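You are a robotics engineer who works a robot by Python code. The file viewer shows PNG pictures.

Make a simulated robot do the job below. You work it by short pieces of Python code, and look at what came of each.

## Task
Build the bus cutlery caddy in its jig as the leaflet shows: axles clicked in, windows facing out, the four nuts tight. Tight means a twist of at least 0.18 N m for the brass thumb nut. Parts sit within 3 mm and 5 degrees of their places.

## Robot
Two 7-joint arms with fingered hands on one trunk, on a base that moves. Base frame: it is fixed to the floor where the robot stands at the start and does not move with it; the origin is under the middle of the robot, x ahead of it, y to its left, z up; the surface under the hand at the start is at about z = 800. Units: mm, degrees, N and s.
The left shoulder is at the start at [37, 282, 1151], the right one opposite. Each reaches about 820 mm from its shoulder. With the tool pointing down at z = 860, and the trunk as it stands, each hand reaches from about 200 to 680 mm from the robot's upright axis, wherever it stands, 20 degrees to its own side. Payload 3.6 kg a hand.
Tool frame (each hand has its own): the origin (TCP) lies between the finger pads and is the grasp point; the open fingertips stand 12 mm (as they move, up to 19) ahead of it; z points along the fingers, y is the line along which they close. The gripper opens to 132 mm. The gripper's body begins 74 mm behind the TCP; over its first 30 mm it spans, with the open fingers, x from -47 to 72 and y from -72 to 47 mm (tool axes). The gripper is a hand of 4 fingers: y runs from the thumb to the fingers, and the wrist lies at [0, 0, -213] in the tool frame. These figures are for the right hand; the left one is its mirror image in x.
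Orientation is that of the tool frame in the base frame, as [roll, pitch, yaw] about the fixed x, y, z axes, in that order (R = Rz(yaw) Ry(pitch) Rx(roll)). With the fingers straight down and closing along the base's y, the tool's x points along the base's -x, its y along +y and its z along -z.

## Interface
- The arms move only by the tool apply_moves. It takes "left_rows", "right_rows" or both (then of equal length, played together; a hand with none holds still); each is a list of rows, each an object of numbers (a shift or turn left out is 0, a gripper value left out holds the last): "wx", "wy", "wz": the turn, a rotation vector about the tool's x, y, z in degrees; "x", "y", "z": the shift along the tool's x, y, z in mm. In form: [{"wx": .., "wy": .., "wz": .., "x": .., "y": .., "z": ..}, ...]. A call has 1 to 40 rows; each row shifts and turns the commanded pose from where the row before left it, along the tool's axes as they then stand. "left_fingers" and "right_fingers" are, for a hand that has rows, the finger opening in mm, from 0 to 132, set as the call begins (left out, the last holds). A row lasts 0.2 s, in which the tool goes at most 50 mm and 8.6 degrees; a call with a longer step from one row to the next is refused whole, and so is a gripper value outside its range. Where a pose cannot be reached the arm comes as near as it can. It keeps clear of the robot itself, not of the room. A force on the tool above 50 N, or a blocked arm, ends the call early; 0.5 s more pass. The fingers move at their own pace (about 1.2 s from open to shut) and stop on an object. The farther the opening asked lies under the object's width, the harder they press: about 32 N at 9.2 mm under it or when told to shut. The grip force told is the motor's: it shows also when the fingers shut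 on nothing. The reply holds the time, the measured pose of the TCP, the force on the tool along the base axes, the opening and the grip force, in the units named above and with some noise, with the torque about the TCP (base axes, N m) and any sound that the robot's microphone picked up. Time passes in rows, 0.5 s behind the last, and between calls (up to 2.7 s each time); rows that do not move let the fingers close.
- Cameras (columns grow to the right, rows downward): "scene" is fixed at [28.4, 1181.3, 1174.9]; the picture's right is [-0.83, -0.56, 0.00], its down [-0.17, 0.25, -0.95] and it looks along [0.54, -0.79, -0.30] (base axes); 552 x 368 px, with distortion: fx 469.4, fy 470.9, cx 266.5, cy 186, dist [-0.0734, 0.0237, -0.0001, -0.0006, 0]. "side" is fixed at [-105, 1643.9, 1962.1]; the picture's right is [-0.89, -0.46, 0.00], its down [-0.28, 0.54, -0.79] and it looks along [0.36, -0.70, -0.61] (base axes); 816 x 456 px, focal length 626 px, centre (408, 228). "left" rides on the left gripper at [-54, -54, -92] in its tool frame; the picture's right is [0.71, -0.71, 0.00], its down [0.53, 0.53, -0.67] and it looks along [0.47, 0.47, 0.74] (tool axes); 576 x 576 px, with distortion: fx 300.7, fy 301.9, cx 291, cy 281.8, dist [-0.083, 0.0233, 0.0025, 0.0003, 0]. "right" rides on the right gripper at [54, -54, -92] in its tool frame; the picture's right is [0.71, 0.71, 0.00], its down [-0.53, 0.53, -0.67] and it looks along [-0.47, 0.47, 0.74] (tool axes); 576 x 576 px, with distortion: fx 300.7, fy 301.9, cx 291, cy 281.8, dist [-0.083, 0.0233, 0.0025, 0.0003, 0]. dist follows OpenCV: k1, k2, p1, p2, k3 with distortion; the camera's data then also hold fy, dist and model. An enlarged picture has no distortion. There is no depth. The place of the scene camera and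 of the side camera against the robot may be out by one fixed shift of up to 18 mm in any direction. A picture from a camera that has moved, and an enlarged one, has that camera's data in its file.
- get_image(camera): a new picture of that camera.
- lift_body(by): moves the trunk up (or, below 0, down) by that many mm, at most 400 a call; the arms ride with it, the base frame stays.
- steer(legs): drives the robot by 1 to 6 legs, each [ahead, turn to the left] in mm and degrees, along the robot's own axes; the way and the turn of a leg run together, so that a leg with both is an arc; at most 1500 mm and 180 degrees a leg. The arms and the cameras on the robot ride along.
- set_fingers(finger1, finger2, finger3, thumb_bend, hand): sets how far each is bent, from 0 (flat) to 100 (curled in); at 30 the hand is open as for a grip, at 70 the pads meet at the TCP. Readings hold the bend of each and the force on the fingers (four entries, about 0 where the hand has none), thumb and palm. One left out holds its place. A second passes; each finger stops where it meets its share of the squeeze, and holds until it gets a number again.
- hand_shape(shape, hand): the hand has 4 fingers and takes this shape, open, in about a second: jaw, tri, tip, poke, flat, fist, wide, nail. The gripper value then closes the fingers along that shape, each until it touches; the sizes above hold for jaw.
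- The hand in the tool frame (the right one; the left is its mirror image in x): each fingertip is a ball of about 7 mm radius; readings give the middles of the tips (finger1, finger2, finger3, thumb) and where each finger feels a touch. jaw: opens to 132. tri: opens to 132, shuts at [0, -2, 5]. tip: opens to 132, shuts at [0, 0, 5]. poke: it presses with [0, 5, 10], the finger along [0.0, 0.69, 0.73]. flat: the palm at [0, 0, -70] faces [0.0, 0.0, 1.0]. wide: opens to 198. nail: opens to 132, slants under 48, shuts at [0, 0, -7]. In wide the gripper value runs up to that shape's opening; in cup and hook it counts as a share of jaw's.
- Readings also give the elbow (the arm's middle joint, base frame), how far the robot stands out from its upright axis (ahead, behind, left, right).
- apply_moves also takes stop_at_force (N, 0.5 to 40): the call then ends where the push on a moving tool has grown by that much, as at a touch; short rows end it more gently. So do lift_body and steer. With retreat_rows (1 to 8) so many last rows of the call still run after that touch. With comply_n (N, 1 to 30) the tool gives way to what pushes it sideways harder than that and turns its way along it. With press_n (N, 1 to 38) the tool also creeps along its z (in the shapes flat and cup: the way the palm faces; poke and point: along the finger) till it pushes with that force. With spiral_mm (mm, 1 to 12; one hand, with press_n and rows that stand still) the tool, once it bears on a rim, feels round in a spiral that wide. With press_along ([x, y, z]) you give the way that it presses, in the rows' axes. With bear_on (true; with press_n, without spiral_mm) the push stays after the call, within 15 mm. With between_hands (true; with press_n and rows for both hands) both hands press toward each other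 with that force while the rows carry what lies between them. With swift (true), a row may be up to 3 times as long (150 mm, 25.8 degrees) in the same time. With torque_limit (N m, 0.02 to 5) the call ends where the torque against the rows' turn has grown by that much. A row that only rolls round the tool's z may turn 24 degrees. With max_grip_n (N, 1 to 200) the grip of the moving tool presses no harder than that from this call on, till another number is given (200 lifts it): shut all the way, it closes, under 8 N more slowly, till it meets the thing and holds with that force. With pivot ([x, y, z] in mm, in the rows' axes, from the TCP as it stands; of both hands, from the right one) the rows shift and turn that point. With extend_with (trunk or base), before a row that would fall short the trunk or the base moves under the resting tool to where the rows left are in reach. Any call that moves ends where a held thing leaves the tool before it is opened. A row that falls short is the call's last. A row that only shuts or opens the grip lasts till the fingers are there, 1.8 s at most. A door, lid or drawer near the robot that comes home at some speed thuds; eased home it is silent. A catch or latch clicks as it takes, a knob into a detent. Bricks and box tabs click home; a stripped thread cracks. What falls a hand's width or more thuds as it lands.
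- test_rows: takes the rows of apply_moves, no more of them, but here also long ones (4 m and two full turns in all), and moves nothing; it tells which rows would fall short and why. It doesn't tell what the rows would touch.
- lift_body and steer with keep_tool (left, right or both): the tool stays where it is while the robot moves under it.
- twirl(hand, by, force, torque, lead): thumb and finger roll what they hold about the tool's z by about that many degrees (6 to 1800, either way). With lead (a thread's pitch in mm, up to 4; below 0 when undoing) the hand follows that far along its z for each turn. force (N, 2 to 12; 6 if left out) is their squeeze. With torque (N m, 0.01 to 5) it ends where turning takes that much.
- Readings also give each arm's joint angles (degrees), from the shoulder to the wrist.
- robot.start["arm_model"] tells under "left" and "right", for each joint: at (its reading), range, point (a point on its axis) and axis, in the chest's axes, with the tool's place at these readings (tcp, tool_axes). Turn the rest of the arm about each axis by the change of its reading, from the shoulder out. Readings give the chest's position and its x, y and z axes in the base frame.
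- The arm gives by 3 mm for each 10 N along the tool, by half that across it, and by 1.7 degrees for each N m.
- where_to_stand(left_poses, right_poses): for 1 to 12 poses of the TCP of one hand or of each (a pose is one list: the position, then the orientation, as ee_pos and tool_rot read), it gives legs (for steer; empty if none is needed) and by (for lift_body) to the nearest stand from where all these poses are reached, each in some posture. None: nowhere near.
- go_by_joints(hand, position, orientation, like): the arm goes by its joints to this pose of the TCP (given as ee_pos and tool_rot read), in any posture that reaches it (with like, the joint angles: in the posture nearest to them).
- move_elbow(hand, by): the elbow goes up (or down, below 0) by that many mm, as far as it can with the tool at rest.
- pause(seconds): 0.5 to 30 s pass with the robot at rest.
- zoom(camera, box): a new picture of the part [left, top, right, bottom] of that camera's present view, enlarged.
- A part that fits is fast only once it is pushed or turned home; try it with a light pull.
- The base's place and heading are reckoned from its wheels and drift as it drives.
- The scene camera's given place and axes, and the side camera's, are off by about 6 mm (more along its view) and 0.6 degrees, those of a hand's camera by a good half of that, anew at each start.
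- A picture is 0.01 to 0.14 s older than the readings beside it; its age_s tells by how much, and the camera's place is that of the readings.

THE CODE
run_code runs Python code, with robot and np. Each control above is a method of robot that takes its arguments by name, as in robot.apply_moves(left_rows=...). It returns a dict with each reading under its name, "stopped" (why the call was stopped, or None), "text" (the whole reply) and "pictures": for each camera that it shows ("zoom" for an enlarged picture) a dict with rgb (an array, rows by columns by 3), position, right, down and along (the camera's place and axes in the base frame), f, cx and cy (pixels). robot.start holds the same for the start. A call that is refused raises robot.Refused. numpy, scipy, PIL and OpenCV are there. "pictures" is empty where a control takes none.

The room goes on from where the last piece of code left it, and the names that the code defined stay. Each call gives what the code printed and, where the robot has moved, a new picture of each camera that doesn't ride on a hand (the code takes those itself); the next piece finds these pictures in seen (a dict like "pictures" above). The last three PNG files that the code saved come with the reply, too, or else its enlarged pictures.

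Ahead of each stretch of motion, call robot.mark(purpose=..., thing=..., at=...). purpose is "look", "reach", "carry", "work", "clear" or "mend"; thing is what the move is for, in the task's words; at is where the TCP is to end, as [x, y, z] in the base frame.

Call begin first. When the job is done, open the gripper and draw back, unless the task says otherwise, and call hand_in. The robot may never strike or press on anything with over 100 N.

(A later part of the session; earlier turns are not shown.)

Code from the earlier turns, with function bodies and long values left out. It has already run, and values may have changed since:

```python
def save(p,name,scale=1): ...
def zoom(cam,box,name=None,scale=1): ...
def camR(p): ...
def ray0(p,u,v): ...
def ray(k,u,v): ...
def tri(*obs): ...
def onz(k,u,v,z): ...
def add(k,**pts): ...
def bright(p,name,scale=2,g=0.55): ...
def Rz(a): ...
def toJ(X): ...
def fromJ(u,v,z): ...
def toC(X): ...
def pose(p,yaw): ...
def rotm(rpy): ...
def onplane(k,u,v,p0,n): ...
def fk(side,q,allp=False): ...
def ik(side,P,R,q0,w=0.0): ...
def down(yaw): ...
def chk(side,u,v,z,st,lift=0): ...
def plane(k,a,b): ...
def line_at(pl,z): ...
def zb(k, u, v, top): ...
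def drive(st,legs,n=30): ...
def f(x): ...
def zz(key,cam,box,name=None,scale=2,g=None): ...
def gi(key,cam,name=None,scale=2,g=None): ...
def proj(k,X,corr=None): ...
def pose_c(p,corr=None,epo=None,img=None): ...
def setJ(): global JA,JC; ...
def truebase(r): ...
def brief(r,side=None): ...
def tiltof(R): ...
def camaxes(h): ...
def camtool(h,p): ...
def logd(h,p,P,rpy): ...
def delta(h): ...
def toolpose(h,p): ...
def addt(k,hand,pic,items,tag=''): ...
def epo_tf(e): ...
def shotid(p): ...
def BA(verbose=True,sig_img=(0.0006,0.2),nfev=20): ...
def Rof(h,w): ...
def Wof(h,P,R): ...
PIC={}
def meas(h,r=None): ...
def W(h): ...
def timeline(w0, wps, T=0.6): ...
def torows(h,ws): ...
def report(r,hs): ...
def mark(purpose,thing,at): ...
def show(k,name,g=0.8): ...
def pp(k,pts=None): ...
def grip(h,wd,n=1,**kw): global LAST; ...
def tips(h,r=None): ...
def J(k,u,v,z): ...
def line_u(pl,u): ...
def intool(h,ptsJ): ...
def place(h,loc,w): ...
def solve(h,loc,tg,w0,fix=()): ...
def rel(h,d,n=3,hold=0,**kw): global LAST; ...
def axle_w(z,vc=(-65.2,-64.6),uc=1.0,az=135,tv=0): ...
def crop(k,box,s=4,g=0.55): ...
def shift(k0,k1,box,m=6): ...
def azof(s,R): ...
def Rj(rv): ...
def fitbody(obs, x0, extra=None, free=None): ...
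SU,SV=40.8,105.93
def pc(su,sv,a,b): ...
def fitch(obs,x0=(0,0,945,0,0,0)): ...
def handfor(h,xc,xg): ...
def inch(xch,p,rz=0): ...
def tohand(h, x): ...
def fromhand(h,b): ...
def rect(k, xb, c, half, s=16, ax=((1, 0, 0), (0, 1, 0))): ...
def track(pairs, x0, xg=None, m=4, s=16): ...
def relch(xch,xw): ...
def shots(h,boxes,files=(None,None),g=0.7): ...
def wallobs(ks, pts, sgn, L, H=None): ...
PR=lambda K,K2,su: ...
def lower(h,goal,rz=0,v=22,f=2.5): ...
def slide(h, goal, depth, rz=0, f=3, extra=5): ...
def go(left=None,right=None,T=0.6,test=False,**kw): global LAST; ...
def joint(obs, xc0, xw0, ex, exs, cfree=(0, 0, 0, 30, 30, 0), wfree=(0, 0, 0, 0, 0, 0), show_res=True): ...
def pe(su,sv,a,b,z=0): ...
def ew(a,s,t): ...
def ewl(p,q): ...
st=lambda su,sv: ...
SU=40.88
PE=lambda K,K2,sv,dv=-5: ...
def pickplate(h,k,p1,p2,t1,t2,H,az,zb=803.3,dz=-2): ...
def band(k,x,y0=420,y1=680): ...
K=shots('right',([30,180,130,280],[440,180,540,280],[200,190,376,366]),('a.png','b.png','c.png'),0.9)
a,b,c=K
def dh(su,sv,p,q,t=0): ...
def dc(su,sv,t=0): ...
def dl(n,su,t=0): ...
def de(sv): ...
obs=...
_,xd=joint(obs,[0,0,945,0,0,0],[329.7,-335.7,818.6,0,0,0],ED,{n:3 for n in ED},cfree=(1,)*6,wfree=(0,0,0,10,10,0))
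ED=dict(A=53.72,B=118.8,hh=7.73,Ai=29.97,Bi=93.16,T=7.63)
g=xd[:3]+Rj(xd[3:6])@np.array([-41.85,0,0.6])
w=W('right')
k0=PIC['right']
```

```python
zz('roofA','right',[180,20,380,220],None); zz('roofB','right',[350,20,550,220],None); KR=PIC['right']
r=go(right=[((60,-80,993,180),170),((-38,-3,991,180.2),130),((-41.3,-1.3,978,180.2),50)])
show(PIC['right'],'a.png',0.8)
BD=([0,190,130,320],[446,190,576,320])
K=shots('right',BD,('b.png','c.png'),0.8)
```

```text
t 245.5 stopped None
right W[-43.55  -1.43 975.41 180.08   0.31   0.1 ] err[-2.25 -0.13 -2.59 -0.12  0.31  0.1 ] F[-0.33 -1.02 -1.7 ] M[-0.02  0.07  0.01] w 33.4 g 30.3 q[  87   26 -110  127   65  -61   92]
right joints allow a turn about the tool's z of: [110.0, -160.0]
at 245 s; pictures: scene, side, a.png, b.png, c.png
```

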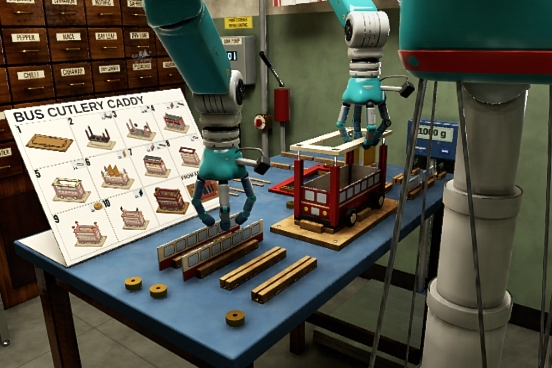

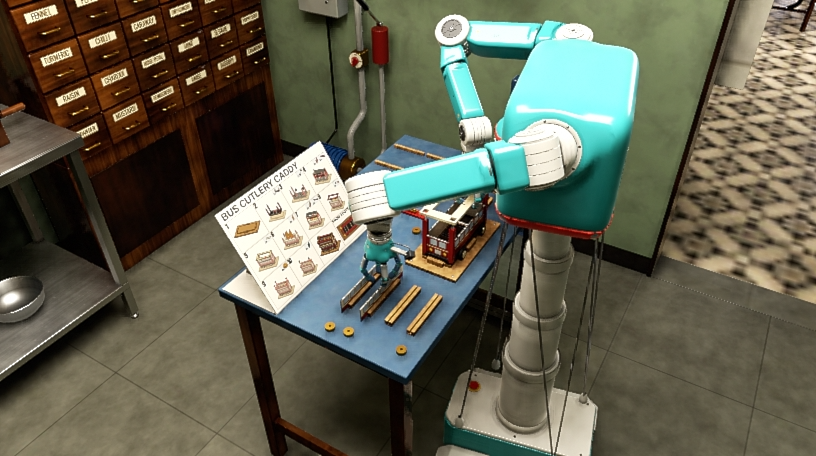

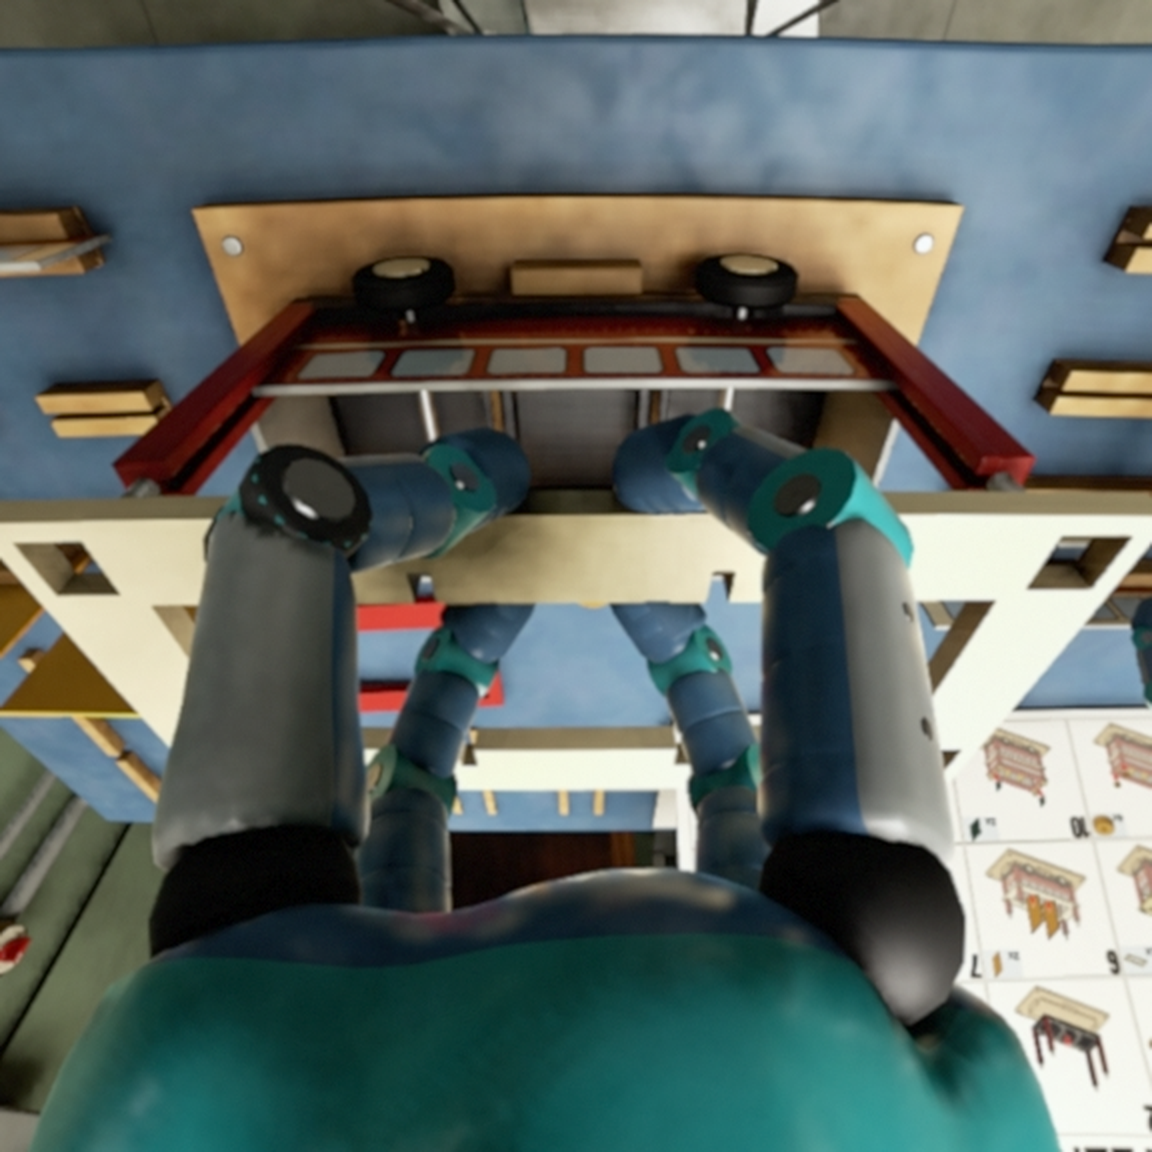

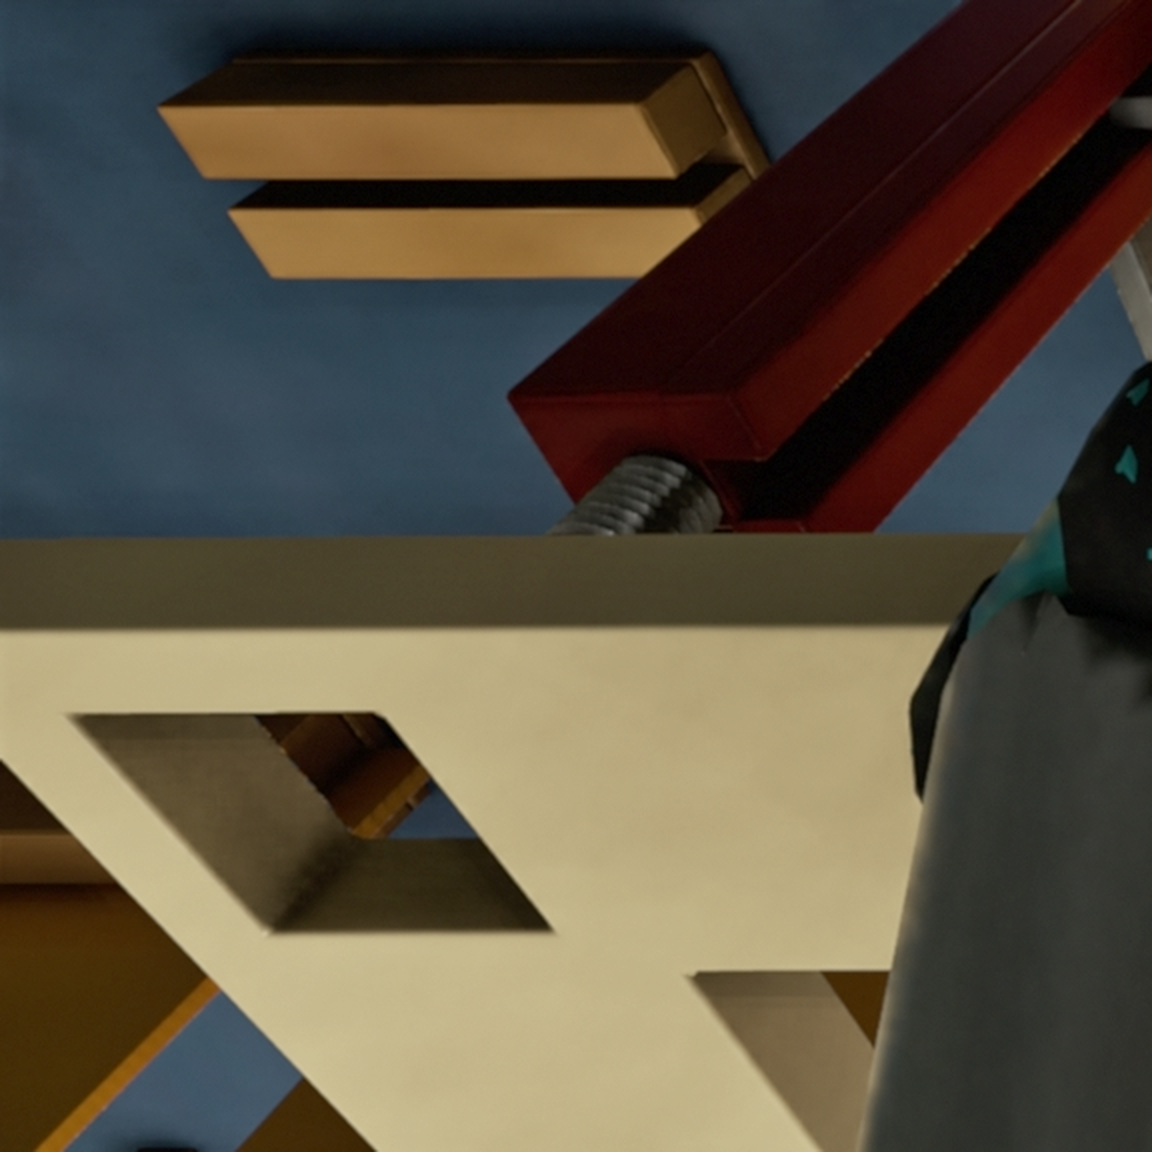

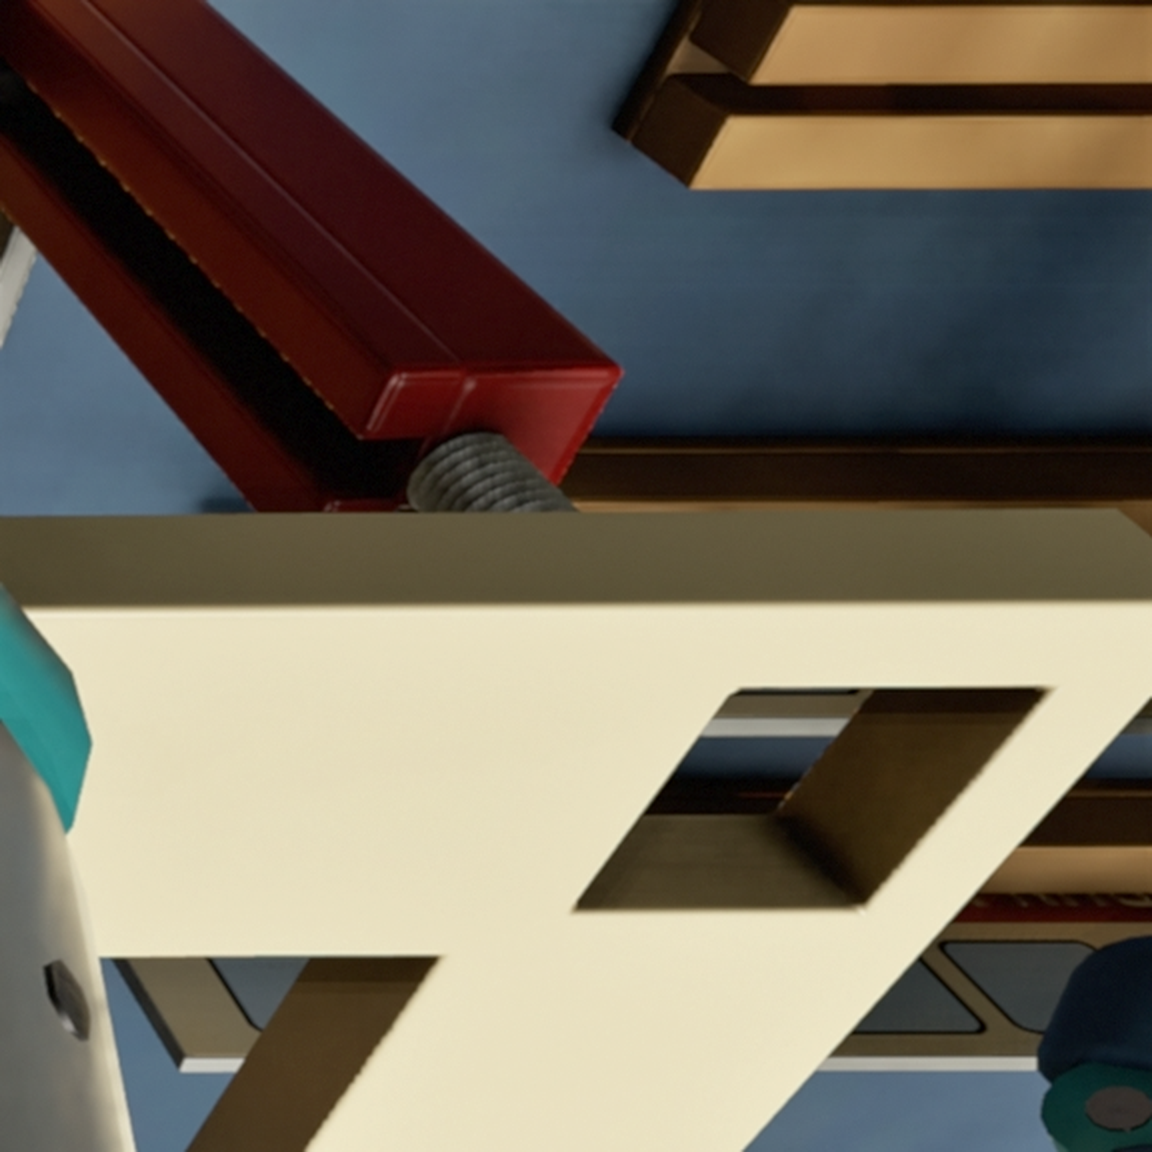

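```python
kc,=shots('right',([200,240,376,416],),('a.png',),0.9)
zz('h64','scene',[284,112,400,189],'b.png',2,0.7)
```

```text
at 245 s; pictures: a.png, b.png
```

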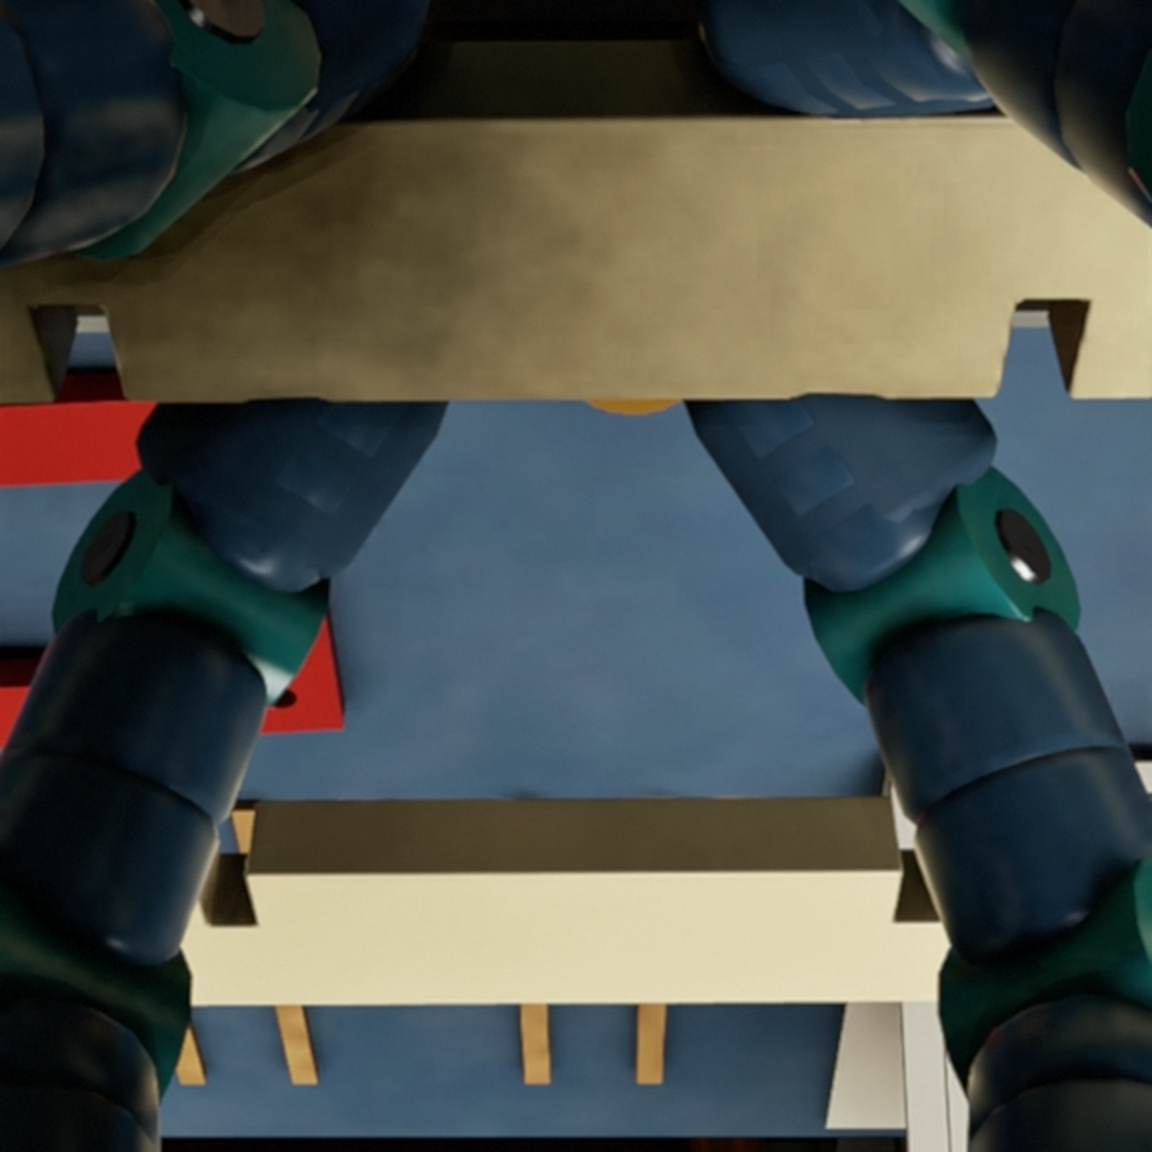

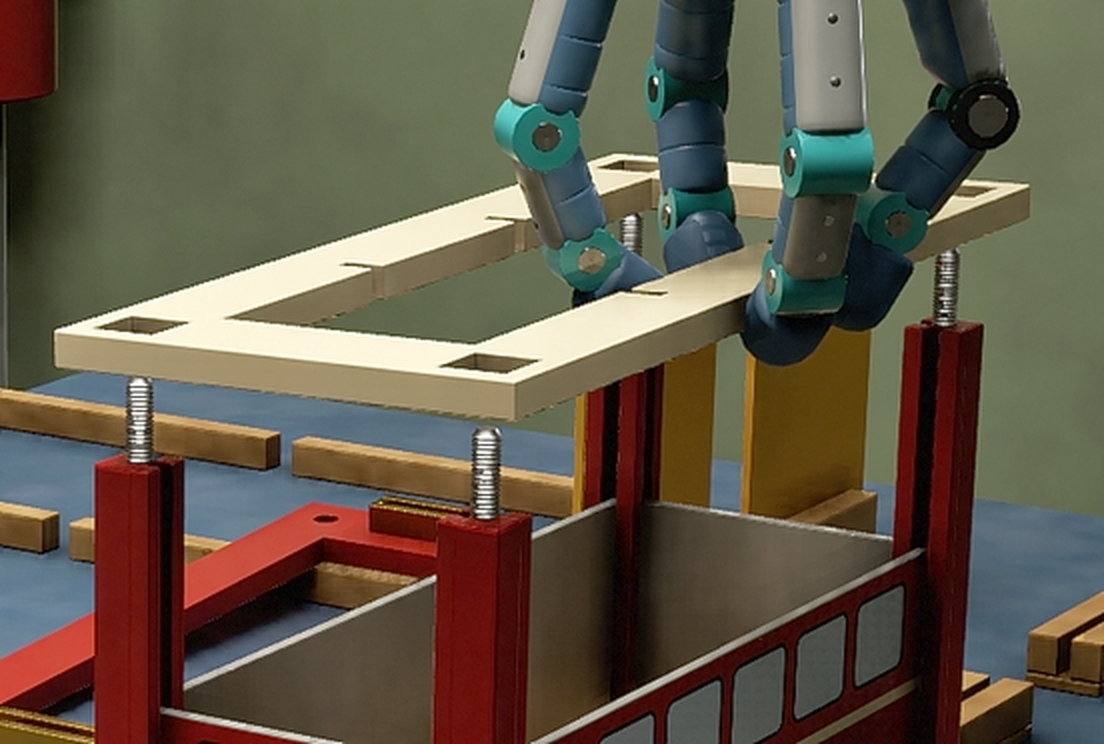

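```python
a,b=K; c=kc; s='h64'
nt=lambda su,sv,i,t=0:(lambda e:[su*(e['Ai']+(e['nd'] if t else 0)),sv*(e['nv']+i*e['nw']),0])
obs=[('w',a,(70,714),dh(-1,-1,-1,-1)),('w',a,(381,712),dh(-1,-1,-1,1)),('w',a,(555,932),dh(-1,-1,1,1)),('w',a,(270,933),dh(-1,-1,1,-1)),('w',a,(358,839),dh(-1,-1,1,-1,1)),('w',a,(376,1150),de(-1)),('w',a,(690,972),lambda e:[-e['Ai'],-e['Bi'],0]),
 ('w',a,(400,627),dl('A',-1)),('w',a,(400,535),dl('A',-1,1)),
 ('w',b,(1116,508),dc(-1,1,1)),('w',b,(1055,687),dh(-1,1,-1,1)),('w',b,(735,689),dh(-1,1,-1,-1)),('w',b,(572,910),dh(-1,1,1,-1)),('w',b,(864,908),dh(-1,1,1,1)),('w',b,(772,814),dh(-1,1,1,1,1)),('w',b,(743,1150),de(1)),('w',b,(445,956),lambda e:[-e['Ai'],e['Bi'],0]),('w',b,(800,602),dl('A',-1)),
 ('w',c,(570,117),dl('A',-1)),('w',c,(570,400),dl('Ai',-1)),('w',c,(570,872),dl('Ai',1)),('w',c,(570,799),dl('Ai',1,1)),('w',c,(570,1003),dl('A',1)),
 ('w',c,(126,402),nt(-1,-1,-1)),('w',c,(51,403),nt(-1,-1,1)),('w',c,(31,305),nt(-1,-1,1,1)),('w',c,(105,304),nt(-1,-1,-1,1)),('w',c,(997,398),nt(-1,1,-1)),('w',c,(1071,397),nt(-1,1,1)),('w',c,(1091,298),nt(-1,1,1,1)),('w',c,(1017,299),nt(-1,1,-1,1)),
 ('w',c,(246,874),nt(1,-1,-1)),('w',c,(902,870),nt(1,1,-1)),('w',c,(259,925),nt(1,-1,-1,1)),('w',c,(893,922),nt(1,1,-1,1)),
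 ('w',s,(54,331),dc(1,1)),('w',s,(55,366),dc(1,1,1)),('w',s,(515,383),dc(-1,1)),('w',s,(515,421),dc(-1,1,1)),('w',s,(1030,185),dc(-1,-1)),('w',s,(1029,217),dc(-1,-1,1)),('w',s,(617,153),dc(1,-1))]
obs+=[('c',a,p,pe(-1,-1,*m)) for p,m in [((507,396),(-6.8,-6.8)),((731,393),(-6.8,6.8)),((768,461),(-2.25,6.8))]]
obs+=[('c',b,p,pe(-1,1,*m)) for p,m in [((396,370),(-6.8,-6.8)),((626,368),(-6.8,6.8)),((359,439),(-2.25,-6.8))]]
obs+=[('c',s,(140,379),st(1,1)),('c',s,(486,430),st(-1,1))]
obs+=[('c',s,p,pe(1,1,*m)) for p,m in [((95,463),(6.8,6.8)),((185,458),(-6.8,-6.8))]]+[('c',s,p,pe(-1,1,*m)) for p,m in [((436,520),(6.8,6.8)),((532,515),(-6.8,-6.8))]]+[('c',s,p,pe(-1,-1,*m)) for p,m in [((905,327),(6.8,6.8)),((984,324),(-6.8,-6.8))]]
ex=dict(ED,nv=31,nw=2.3,nd=8,SU=40.88,hs=18.17); exs=dict({n:0.15 for n in ED},nv=1,nw=1,nd=2,SU=0.05,hs=0.1)
xch,xd=joint(obs,[0,-1,945.5,0,0,0],[0,-1,976,0,0,0],ex,exs)
```

```text
chassis [ -0.08  -1.47 945.18  -0.01  -0.01   0.32] part [ -0.82  -1.12 975.8   -0.21   1.42   0.19] {'A': np.float64(53.74), 'B': np.float64(118.73), 'hh': np.float64(7.67), 'Ai': np.float64(29.97), 'Bi': np.float64(92.98), 'T': np.float64(7.44), 'nv': np.float64(31.07), 'nw': np.float64(2.4), 'nd': np.float64(8.99), 'SU': np.float64(40.89), 'hs': np.float64(18.08)} off [-1.13  2.05  0.52]
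rel [-0.74  0.34 30.61 -0.2   1.43 -0.13] sd [0.02 0.02 0.03 0.02 0.04 0.02]
[[-1, 0], [2, 0], [1, -1], [-2, 0], [1, -3], [-2], [-4, 0], [2], [0], [3, -1], [-2, -1], [1, -1], [-1, 1], [-2, 1], [2, -1], [0], [-3, -2], [1], [0], [0], [1], [-1], [-1], [3, 1], [5, 1], [-3, 0], [-1, 1], [0, 0], [-1, 1], [2, 1], [0, 0], [0, 1], [2, 1], [0, 1], [0, 1], [1, -1], [1, 0], [0, 0], [0, 0], [0, 0], [-1, 0], [-3, 0], [-2, 0], [1, 1], [1, -2], [-2, 1], [1, 2], [1, -2], [0, -2], [1, -1], [0, 1], [1, 2], [1, 1], [1, 1], [-2, 0], [-1, -1]]
at 245 s; pictures: none, as the robot has not moved
```

```python
xch[3:5]=0; HB=tohand('right',xd)
BJ=([70,80,166,176],[412,80,508,176])
KJ=shots('right',BJ)
def toch(xch,p): return Rj(xch[3:6]).T@(np.array(p)-xch[:3])
zj=xch[2]-133.8
CJ=[toch(xch,J(PIC['right'],231,245,zj)),toch(xch,J(PIC['right'],924,243,zj))]; print(CJ)
PJ=lambda K,K2:[(K[i],K2[i],CJ[i],(7,7)) for i in(0,1)]
wt=handfor('right',fromhand('right',HB),inch(xch,[0,0,10.5])); w0=W('right'); print(wt-w0)
r=go(right=[((wt[0],wt[1],w0[2]-4,*wt[3:]),12),(tuple(wt),22)],T=0.4,stop_at_force=2.5)
KJ2=shots('right',BJ); K2=shots('right',BD,('a.png','b.png'),0.7)
x1=track(PJ(KJ,KJ2),xch); print('rel',relch(x1,fromhand('right',HB)).round(2))
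print(shift(K[0],K2[0],(330,470,420,560)),shift(K[1],K2[1],(190,460,250,540)))
zz('h65','scene',[284,112,400,189],'c.png',2,0.7)
```

```text
[array([ -66.35, -137.46, -133.8 ]), array([ -64.81,  138.41, -133.8 ])]
[  0.77  -0.44 -21.18   0.13  -1.42  -0.22]
t 247.6 stopped None
right W[-41.38  -0.86 955.09 180.39  -1.3    0.04] err[ 1.4   1.01  0.86  0.18 -0.19  0.16] F[ 0.29  0.22 -1.4 ] M[0.01 0.03 0.  ] w 33.4 g 30.3 q[  85   24 -112  125   61  -62   93]
right joints allow a turn about the tool's z of: [120.0, -130.0]
chassis [  1.44  -0.78 945.71   0.    -0.     0.3 ] match [0.99, 1.0]
rel [-0.12  0.46 10.97 -0.17 -0.19  0.19]
[0.12 0.   1.  ] [0.12 0.   1.  ]
at 248 s; pictures: scene, side, a.png, b.png, c.png
```

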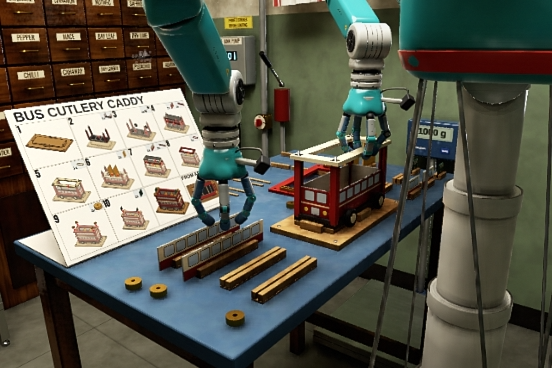

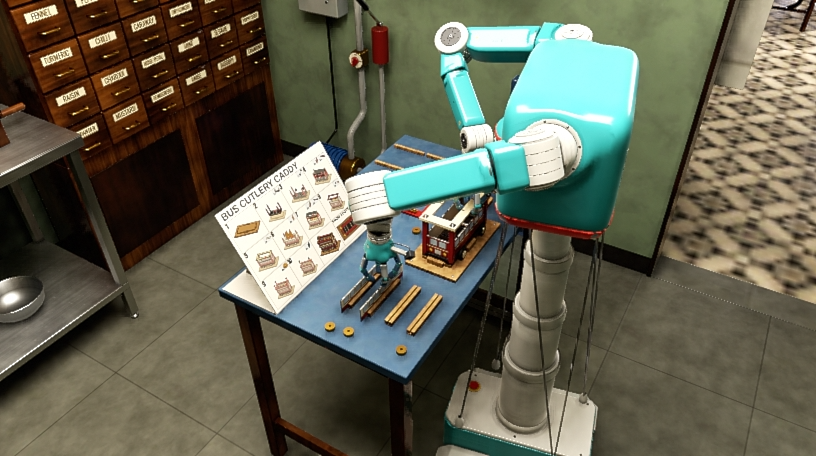

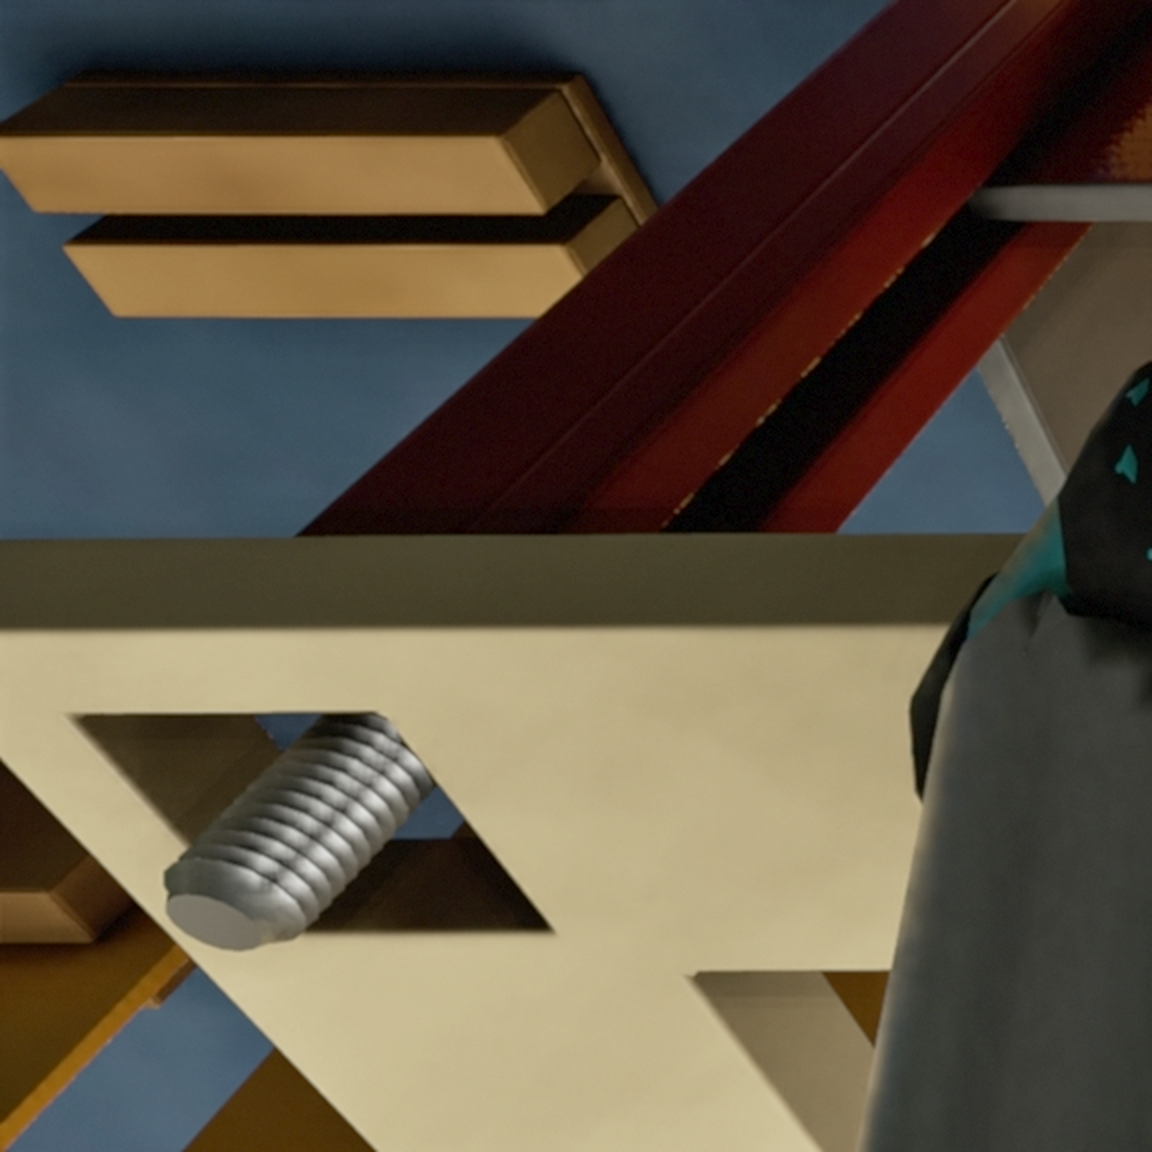

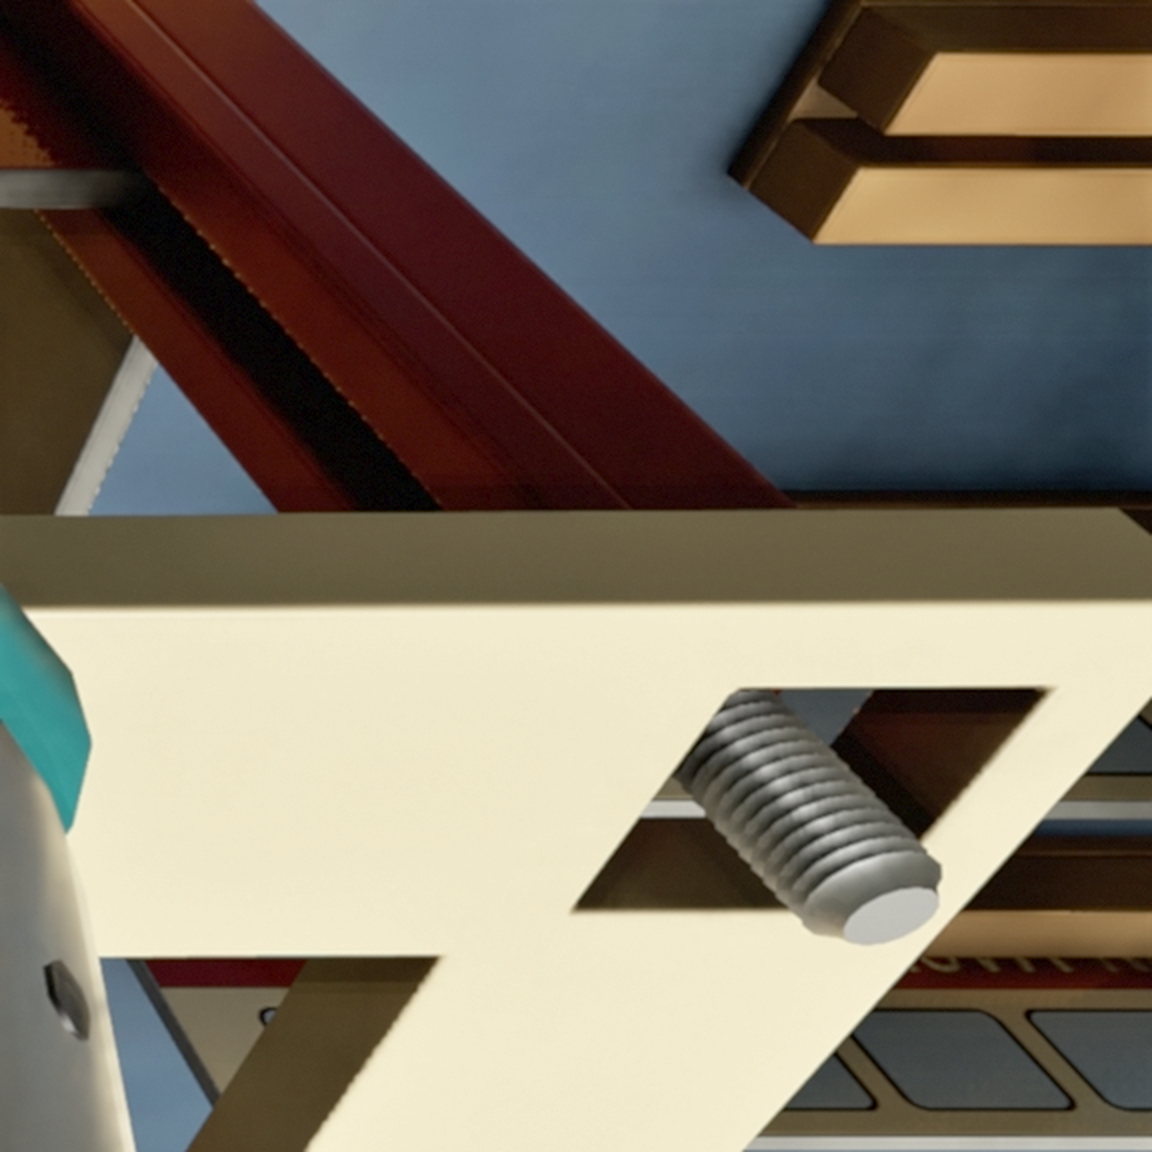

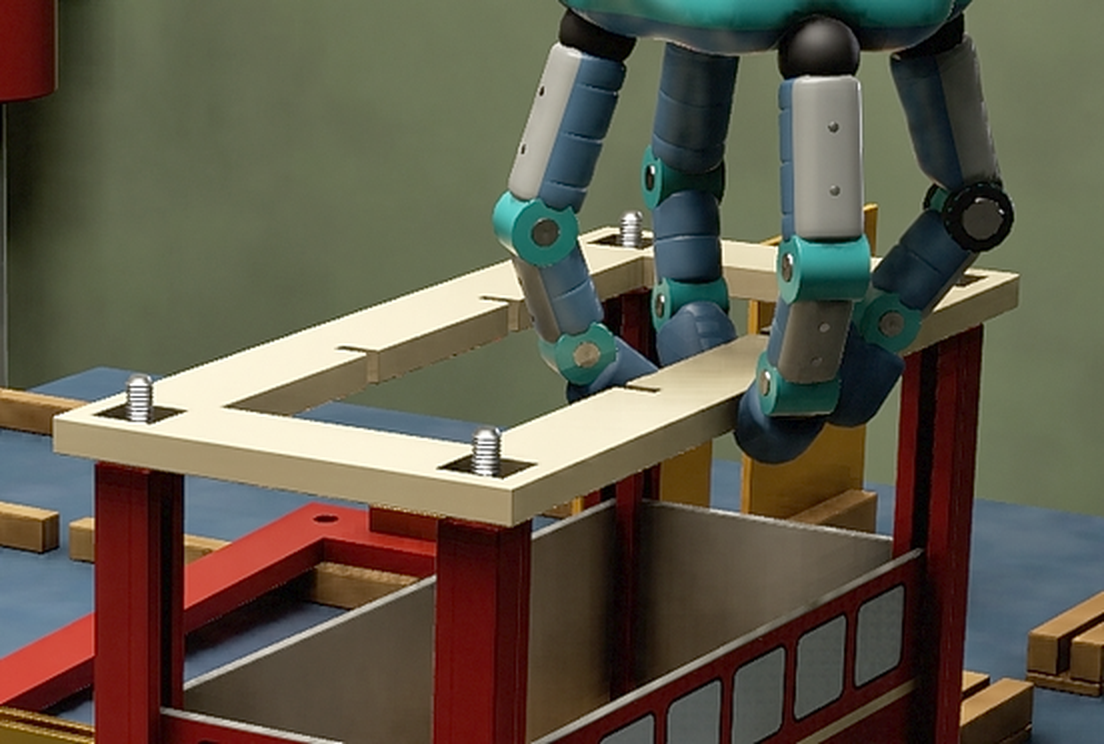

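```python
x2=fitch([(K2[0],(213,921),[-SU,-SV,18.1]),(K2[1],(891,915),[-SU,SV,18.1])]); e=relch(x2,fromhand('right',HB)); print(e.round(2))
xch=(x1+x2)/2; print(relch(xch,fromhand('right',HB)).round(2))
h='right'
wt=handfor(h,fromhand(h,HB),inch(xch,[0,0,9.0])); w0=W(h); print('move',(wt-w0).round(2))
dz=lambda z:tuple(wt+np.array([0,0,z-9,0,0,0]))
r=go(right=[(tuple(wt),7),(dz(3),10),(dz(-41),25),(dz(-50),10)],T=0.4,stop_at_force=3)
zz('h66','scene',[284,120,400,197],'a.png',2,0.7)
show(PIC['right'],'b.png',0.8)
```

```text
chassis [  1.2   -0.89 945.84   0.    -0.     0.32] res [ 0. -0. -0. -0.]
[ 0.12  0.56 10.84 -0.17 -0.19  0.17]
[-0.    0.51 10.91 -0.17 -0.19  0.18]
move [-0.   -0.37 -1.77 -0.18  0.19 -0.16]
t 251.7 stopped stopped in row 18 (right hand): the force on the tool changed by as much as was asked; the commanded pose now lies on the row's line, as far along as the tool got
right W[-40.95  -0.71 900.27 180.39  -1.14   0.1 ] err[ 0.44  0.52  5.95  0.19 -0.03  0.23] F[-1.09 -0.17  2.3 ] M[-0.03  0.01 -0.04] w 33.3 g 30.0 q[  78   20 -116  117   55  -59   92]
right joints allow a turn about the tool's z of: [170.0, -110.0]
stopped in row 18 (right hand): the force on the tool changed by as much as was asked; the commanded pose now lies on the row's line, as far along as the tool got
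at 252 s; pictures: scene, side, a.png, b.png
```

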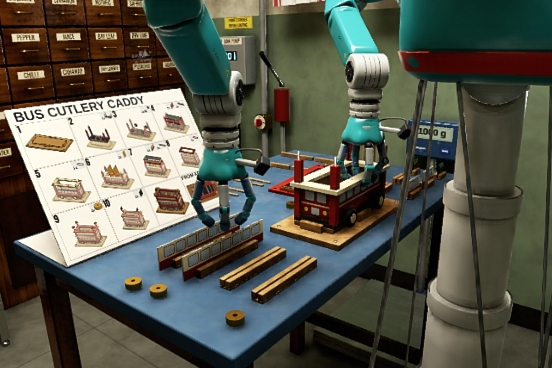

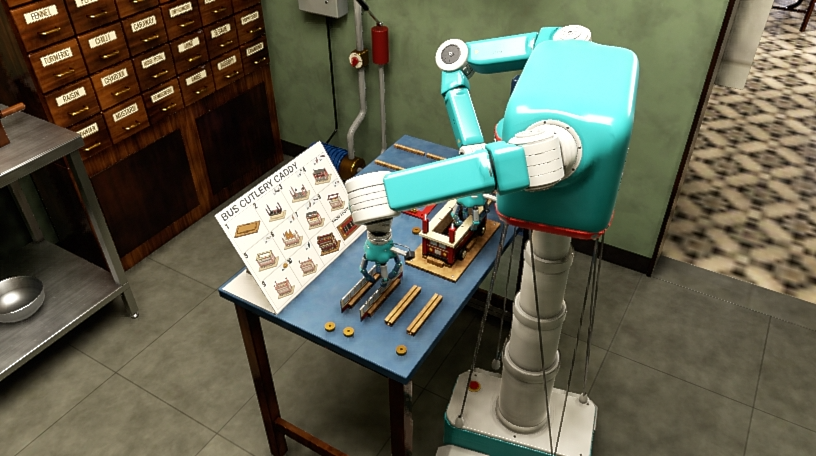

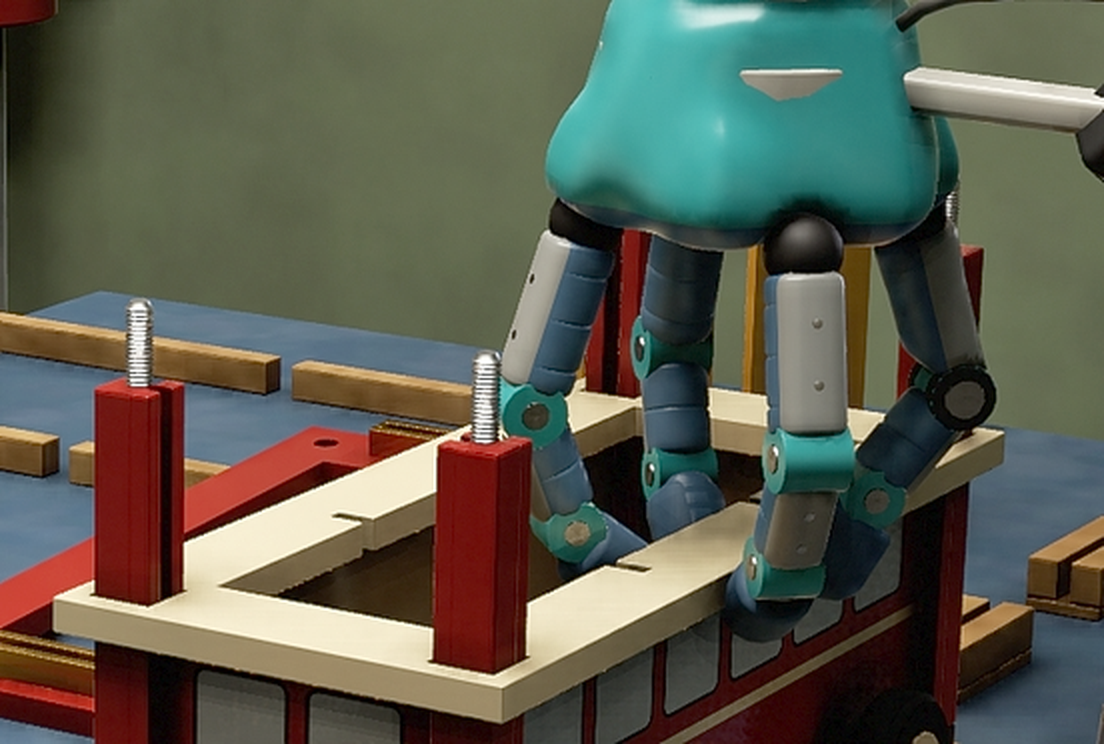

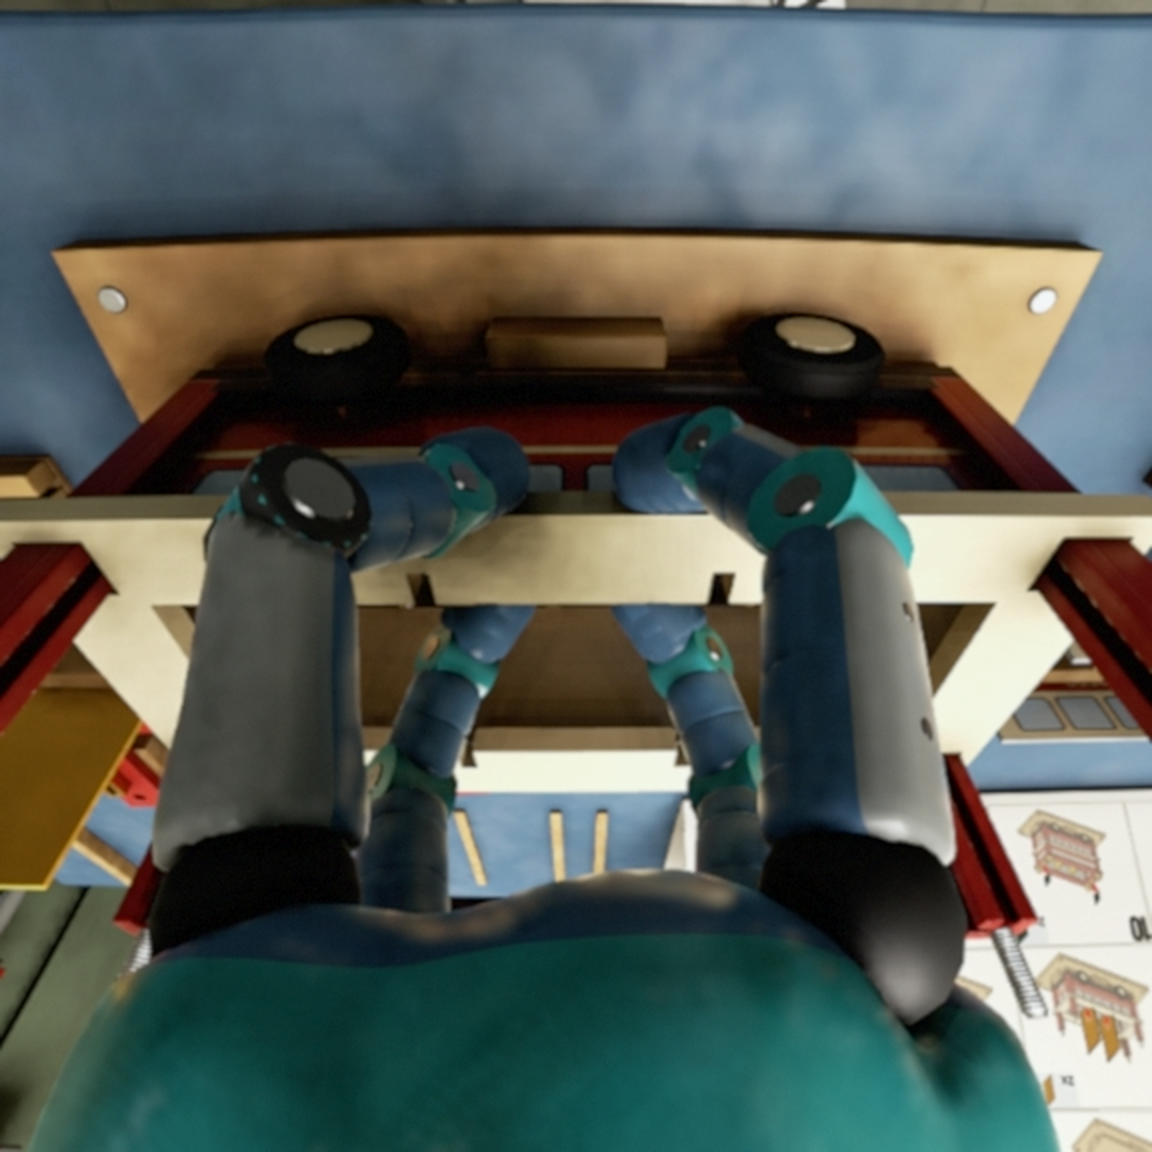

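```python
mark('clear','deck',(-41,-1,1000))
r=grip('right',52)
zz('h67','scene',[284,150,400,227],'b.png',2,0.7)
w=W('right')
path=[((w[0],w[1],930,*w[3:]),70),((w[0]+10,w[1]-5,1000,180),150),((90,-210,995,180),190),((100.5,-230,952,180),90)]
mark('reach','divider',(100.5,-230,915))
r=go(right=path,right_fingers=52)
show(PIC['right'],'a.png',0.8)
```

```text
t 253.1 stopped None
right W[-42.26  -1.72 899.18 180.09  -1.22   0.04] err[-0.88 -0.48  4.86 -0.12 -0.11  0.16] F[-0.11  0.09 -0.8 ] M[-0.02 -0.01 -0.02] w 51.4 g 0.1 q[  78   20 -116  117   55  -59   92]
right joints allow a turn about the tool's z of: [170.0, -110.0]
tips [[32.8, 0.1, 4.6], [-0.2, 33.9, 4.6], [-33.1, -0.2, 6.7], [0.0, -33.5, 5.2]] forces [0.1, 0.1, 0.1, 0.0, 0.0, 0.0] bend [54.0, 54.0, 54.0, 54.0] {}
t 256.8 stopped None
right W[ 100.5  -229.49  951.39  180.38    0.08   -0.22] err[ 0.    0.51 -0.61  0.38  0.08 -0.22] F[ 0.08  0.31 -0.5 ] M[0.02 0.   0.03] w 51.6 g 0.0 q[  82   70 -123  120   69  -43   40]
right joints allow a turn about the tool's z of: [140.0, -220.0]
at 257 s; pictures: scene, side, b.png, a.png
```

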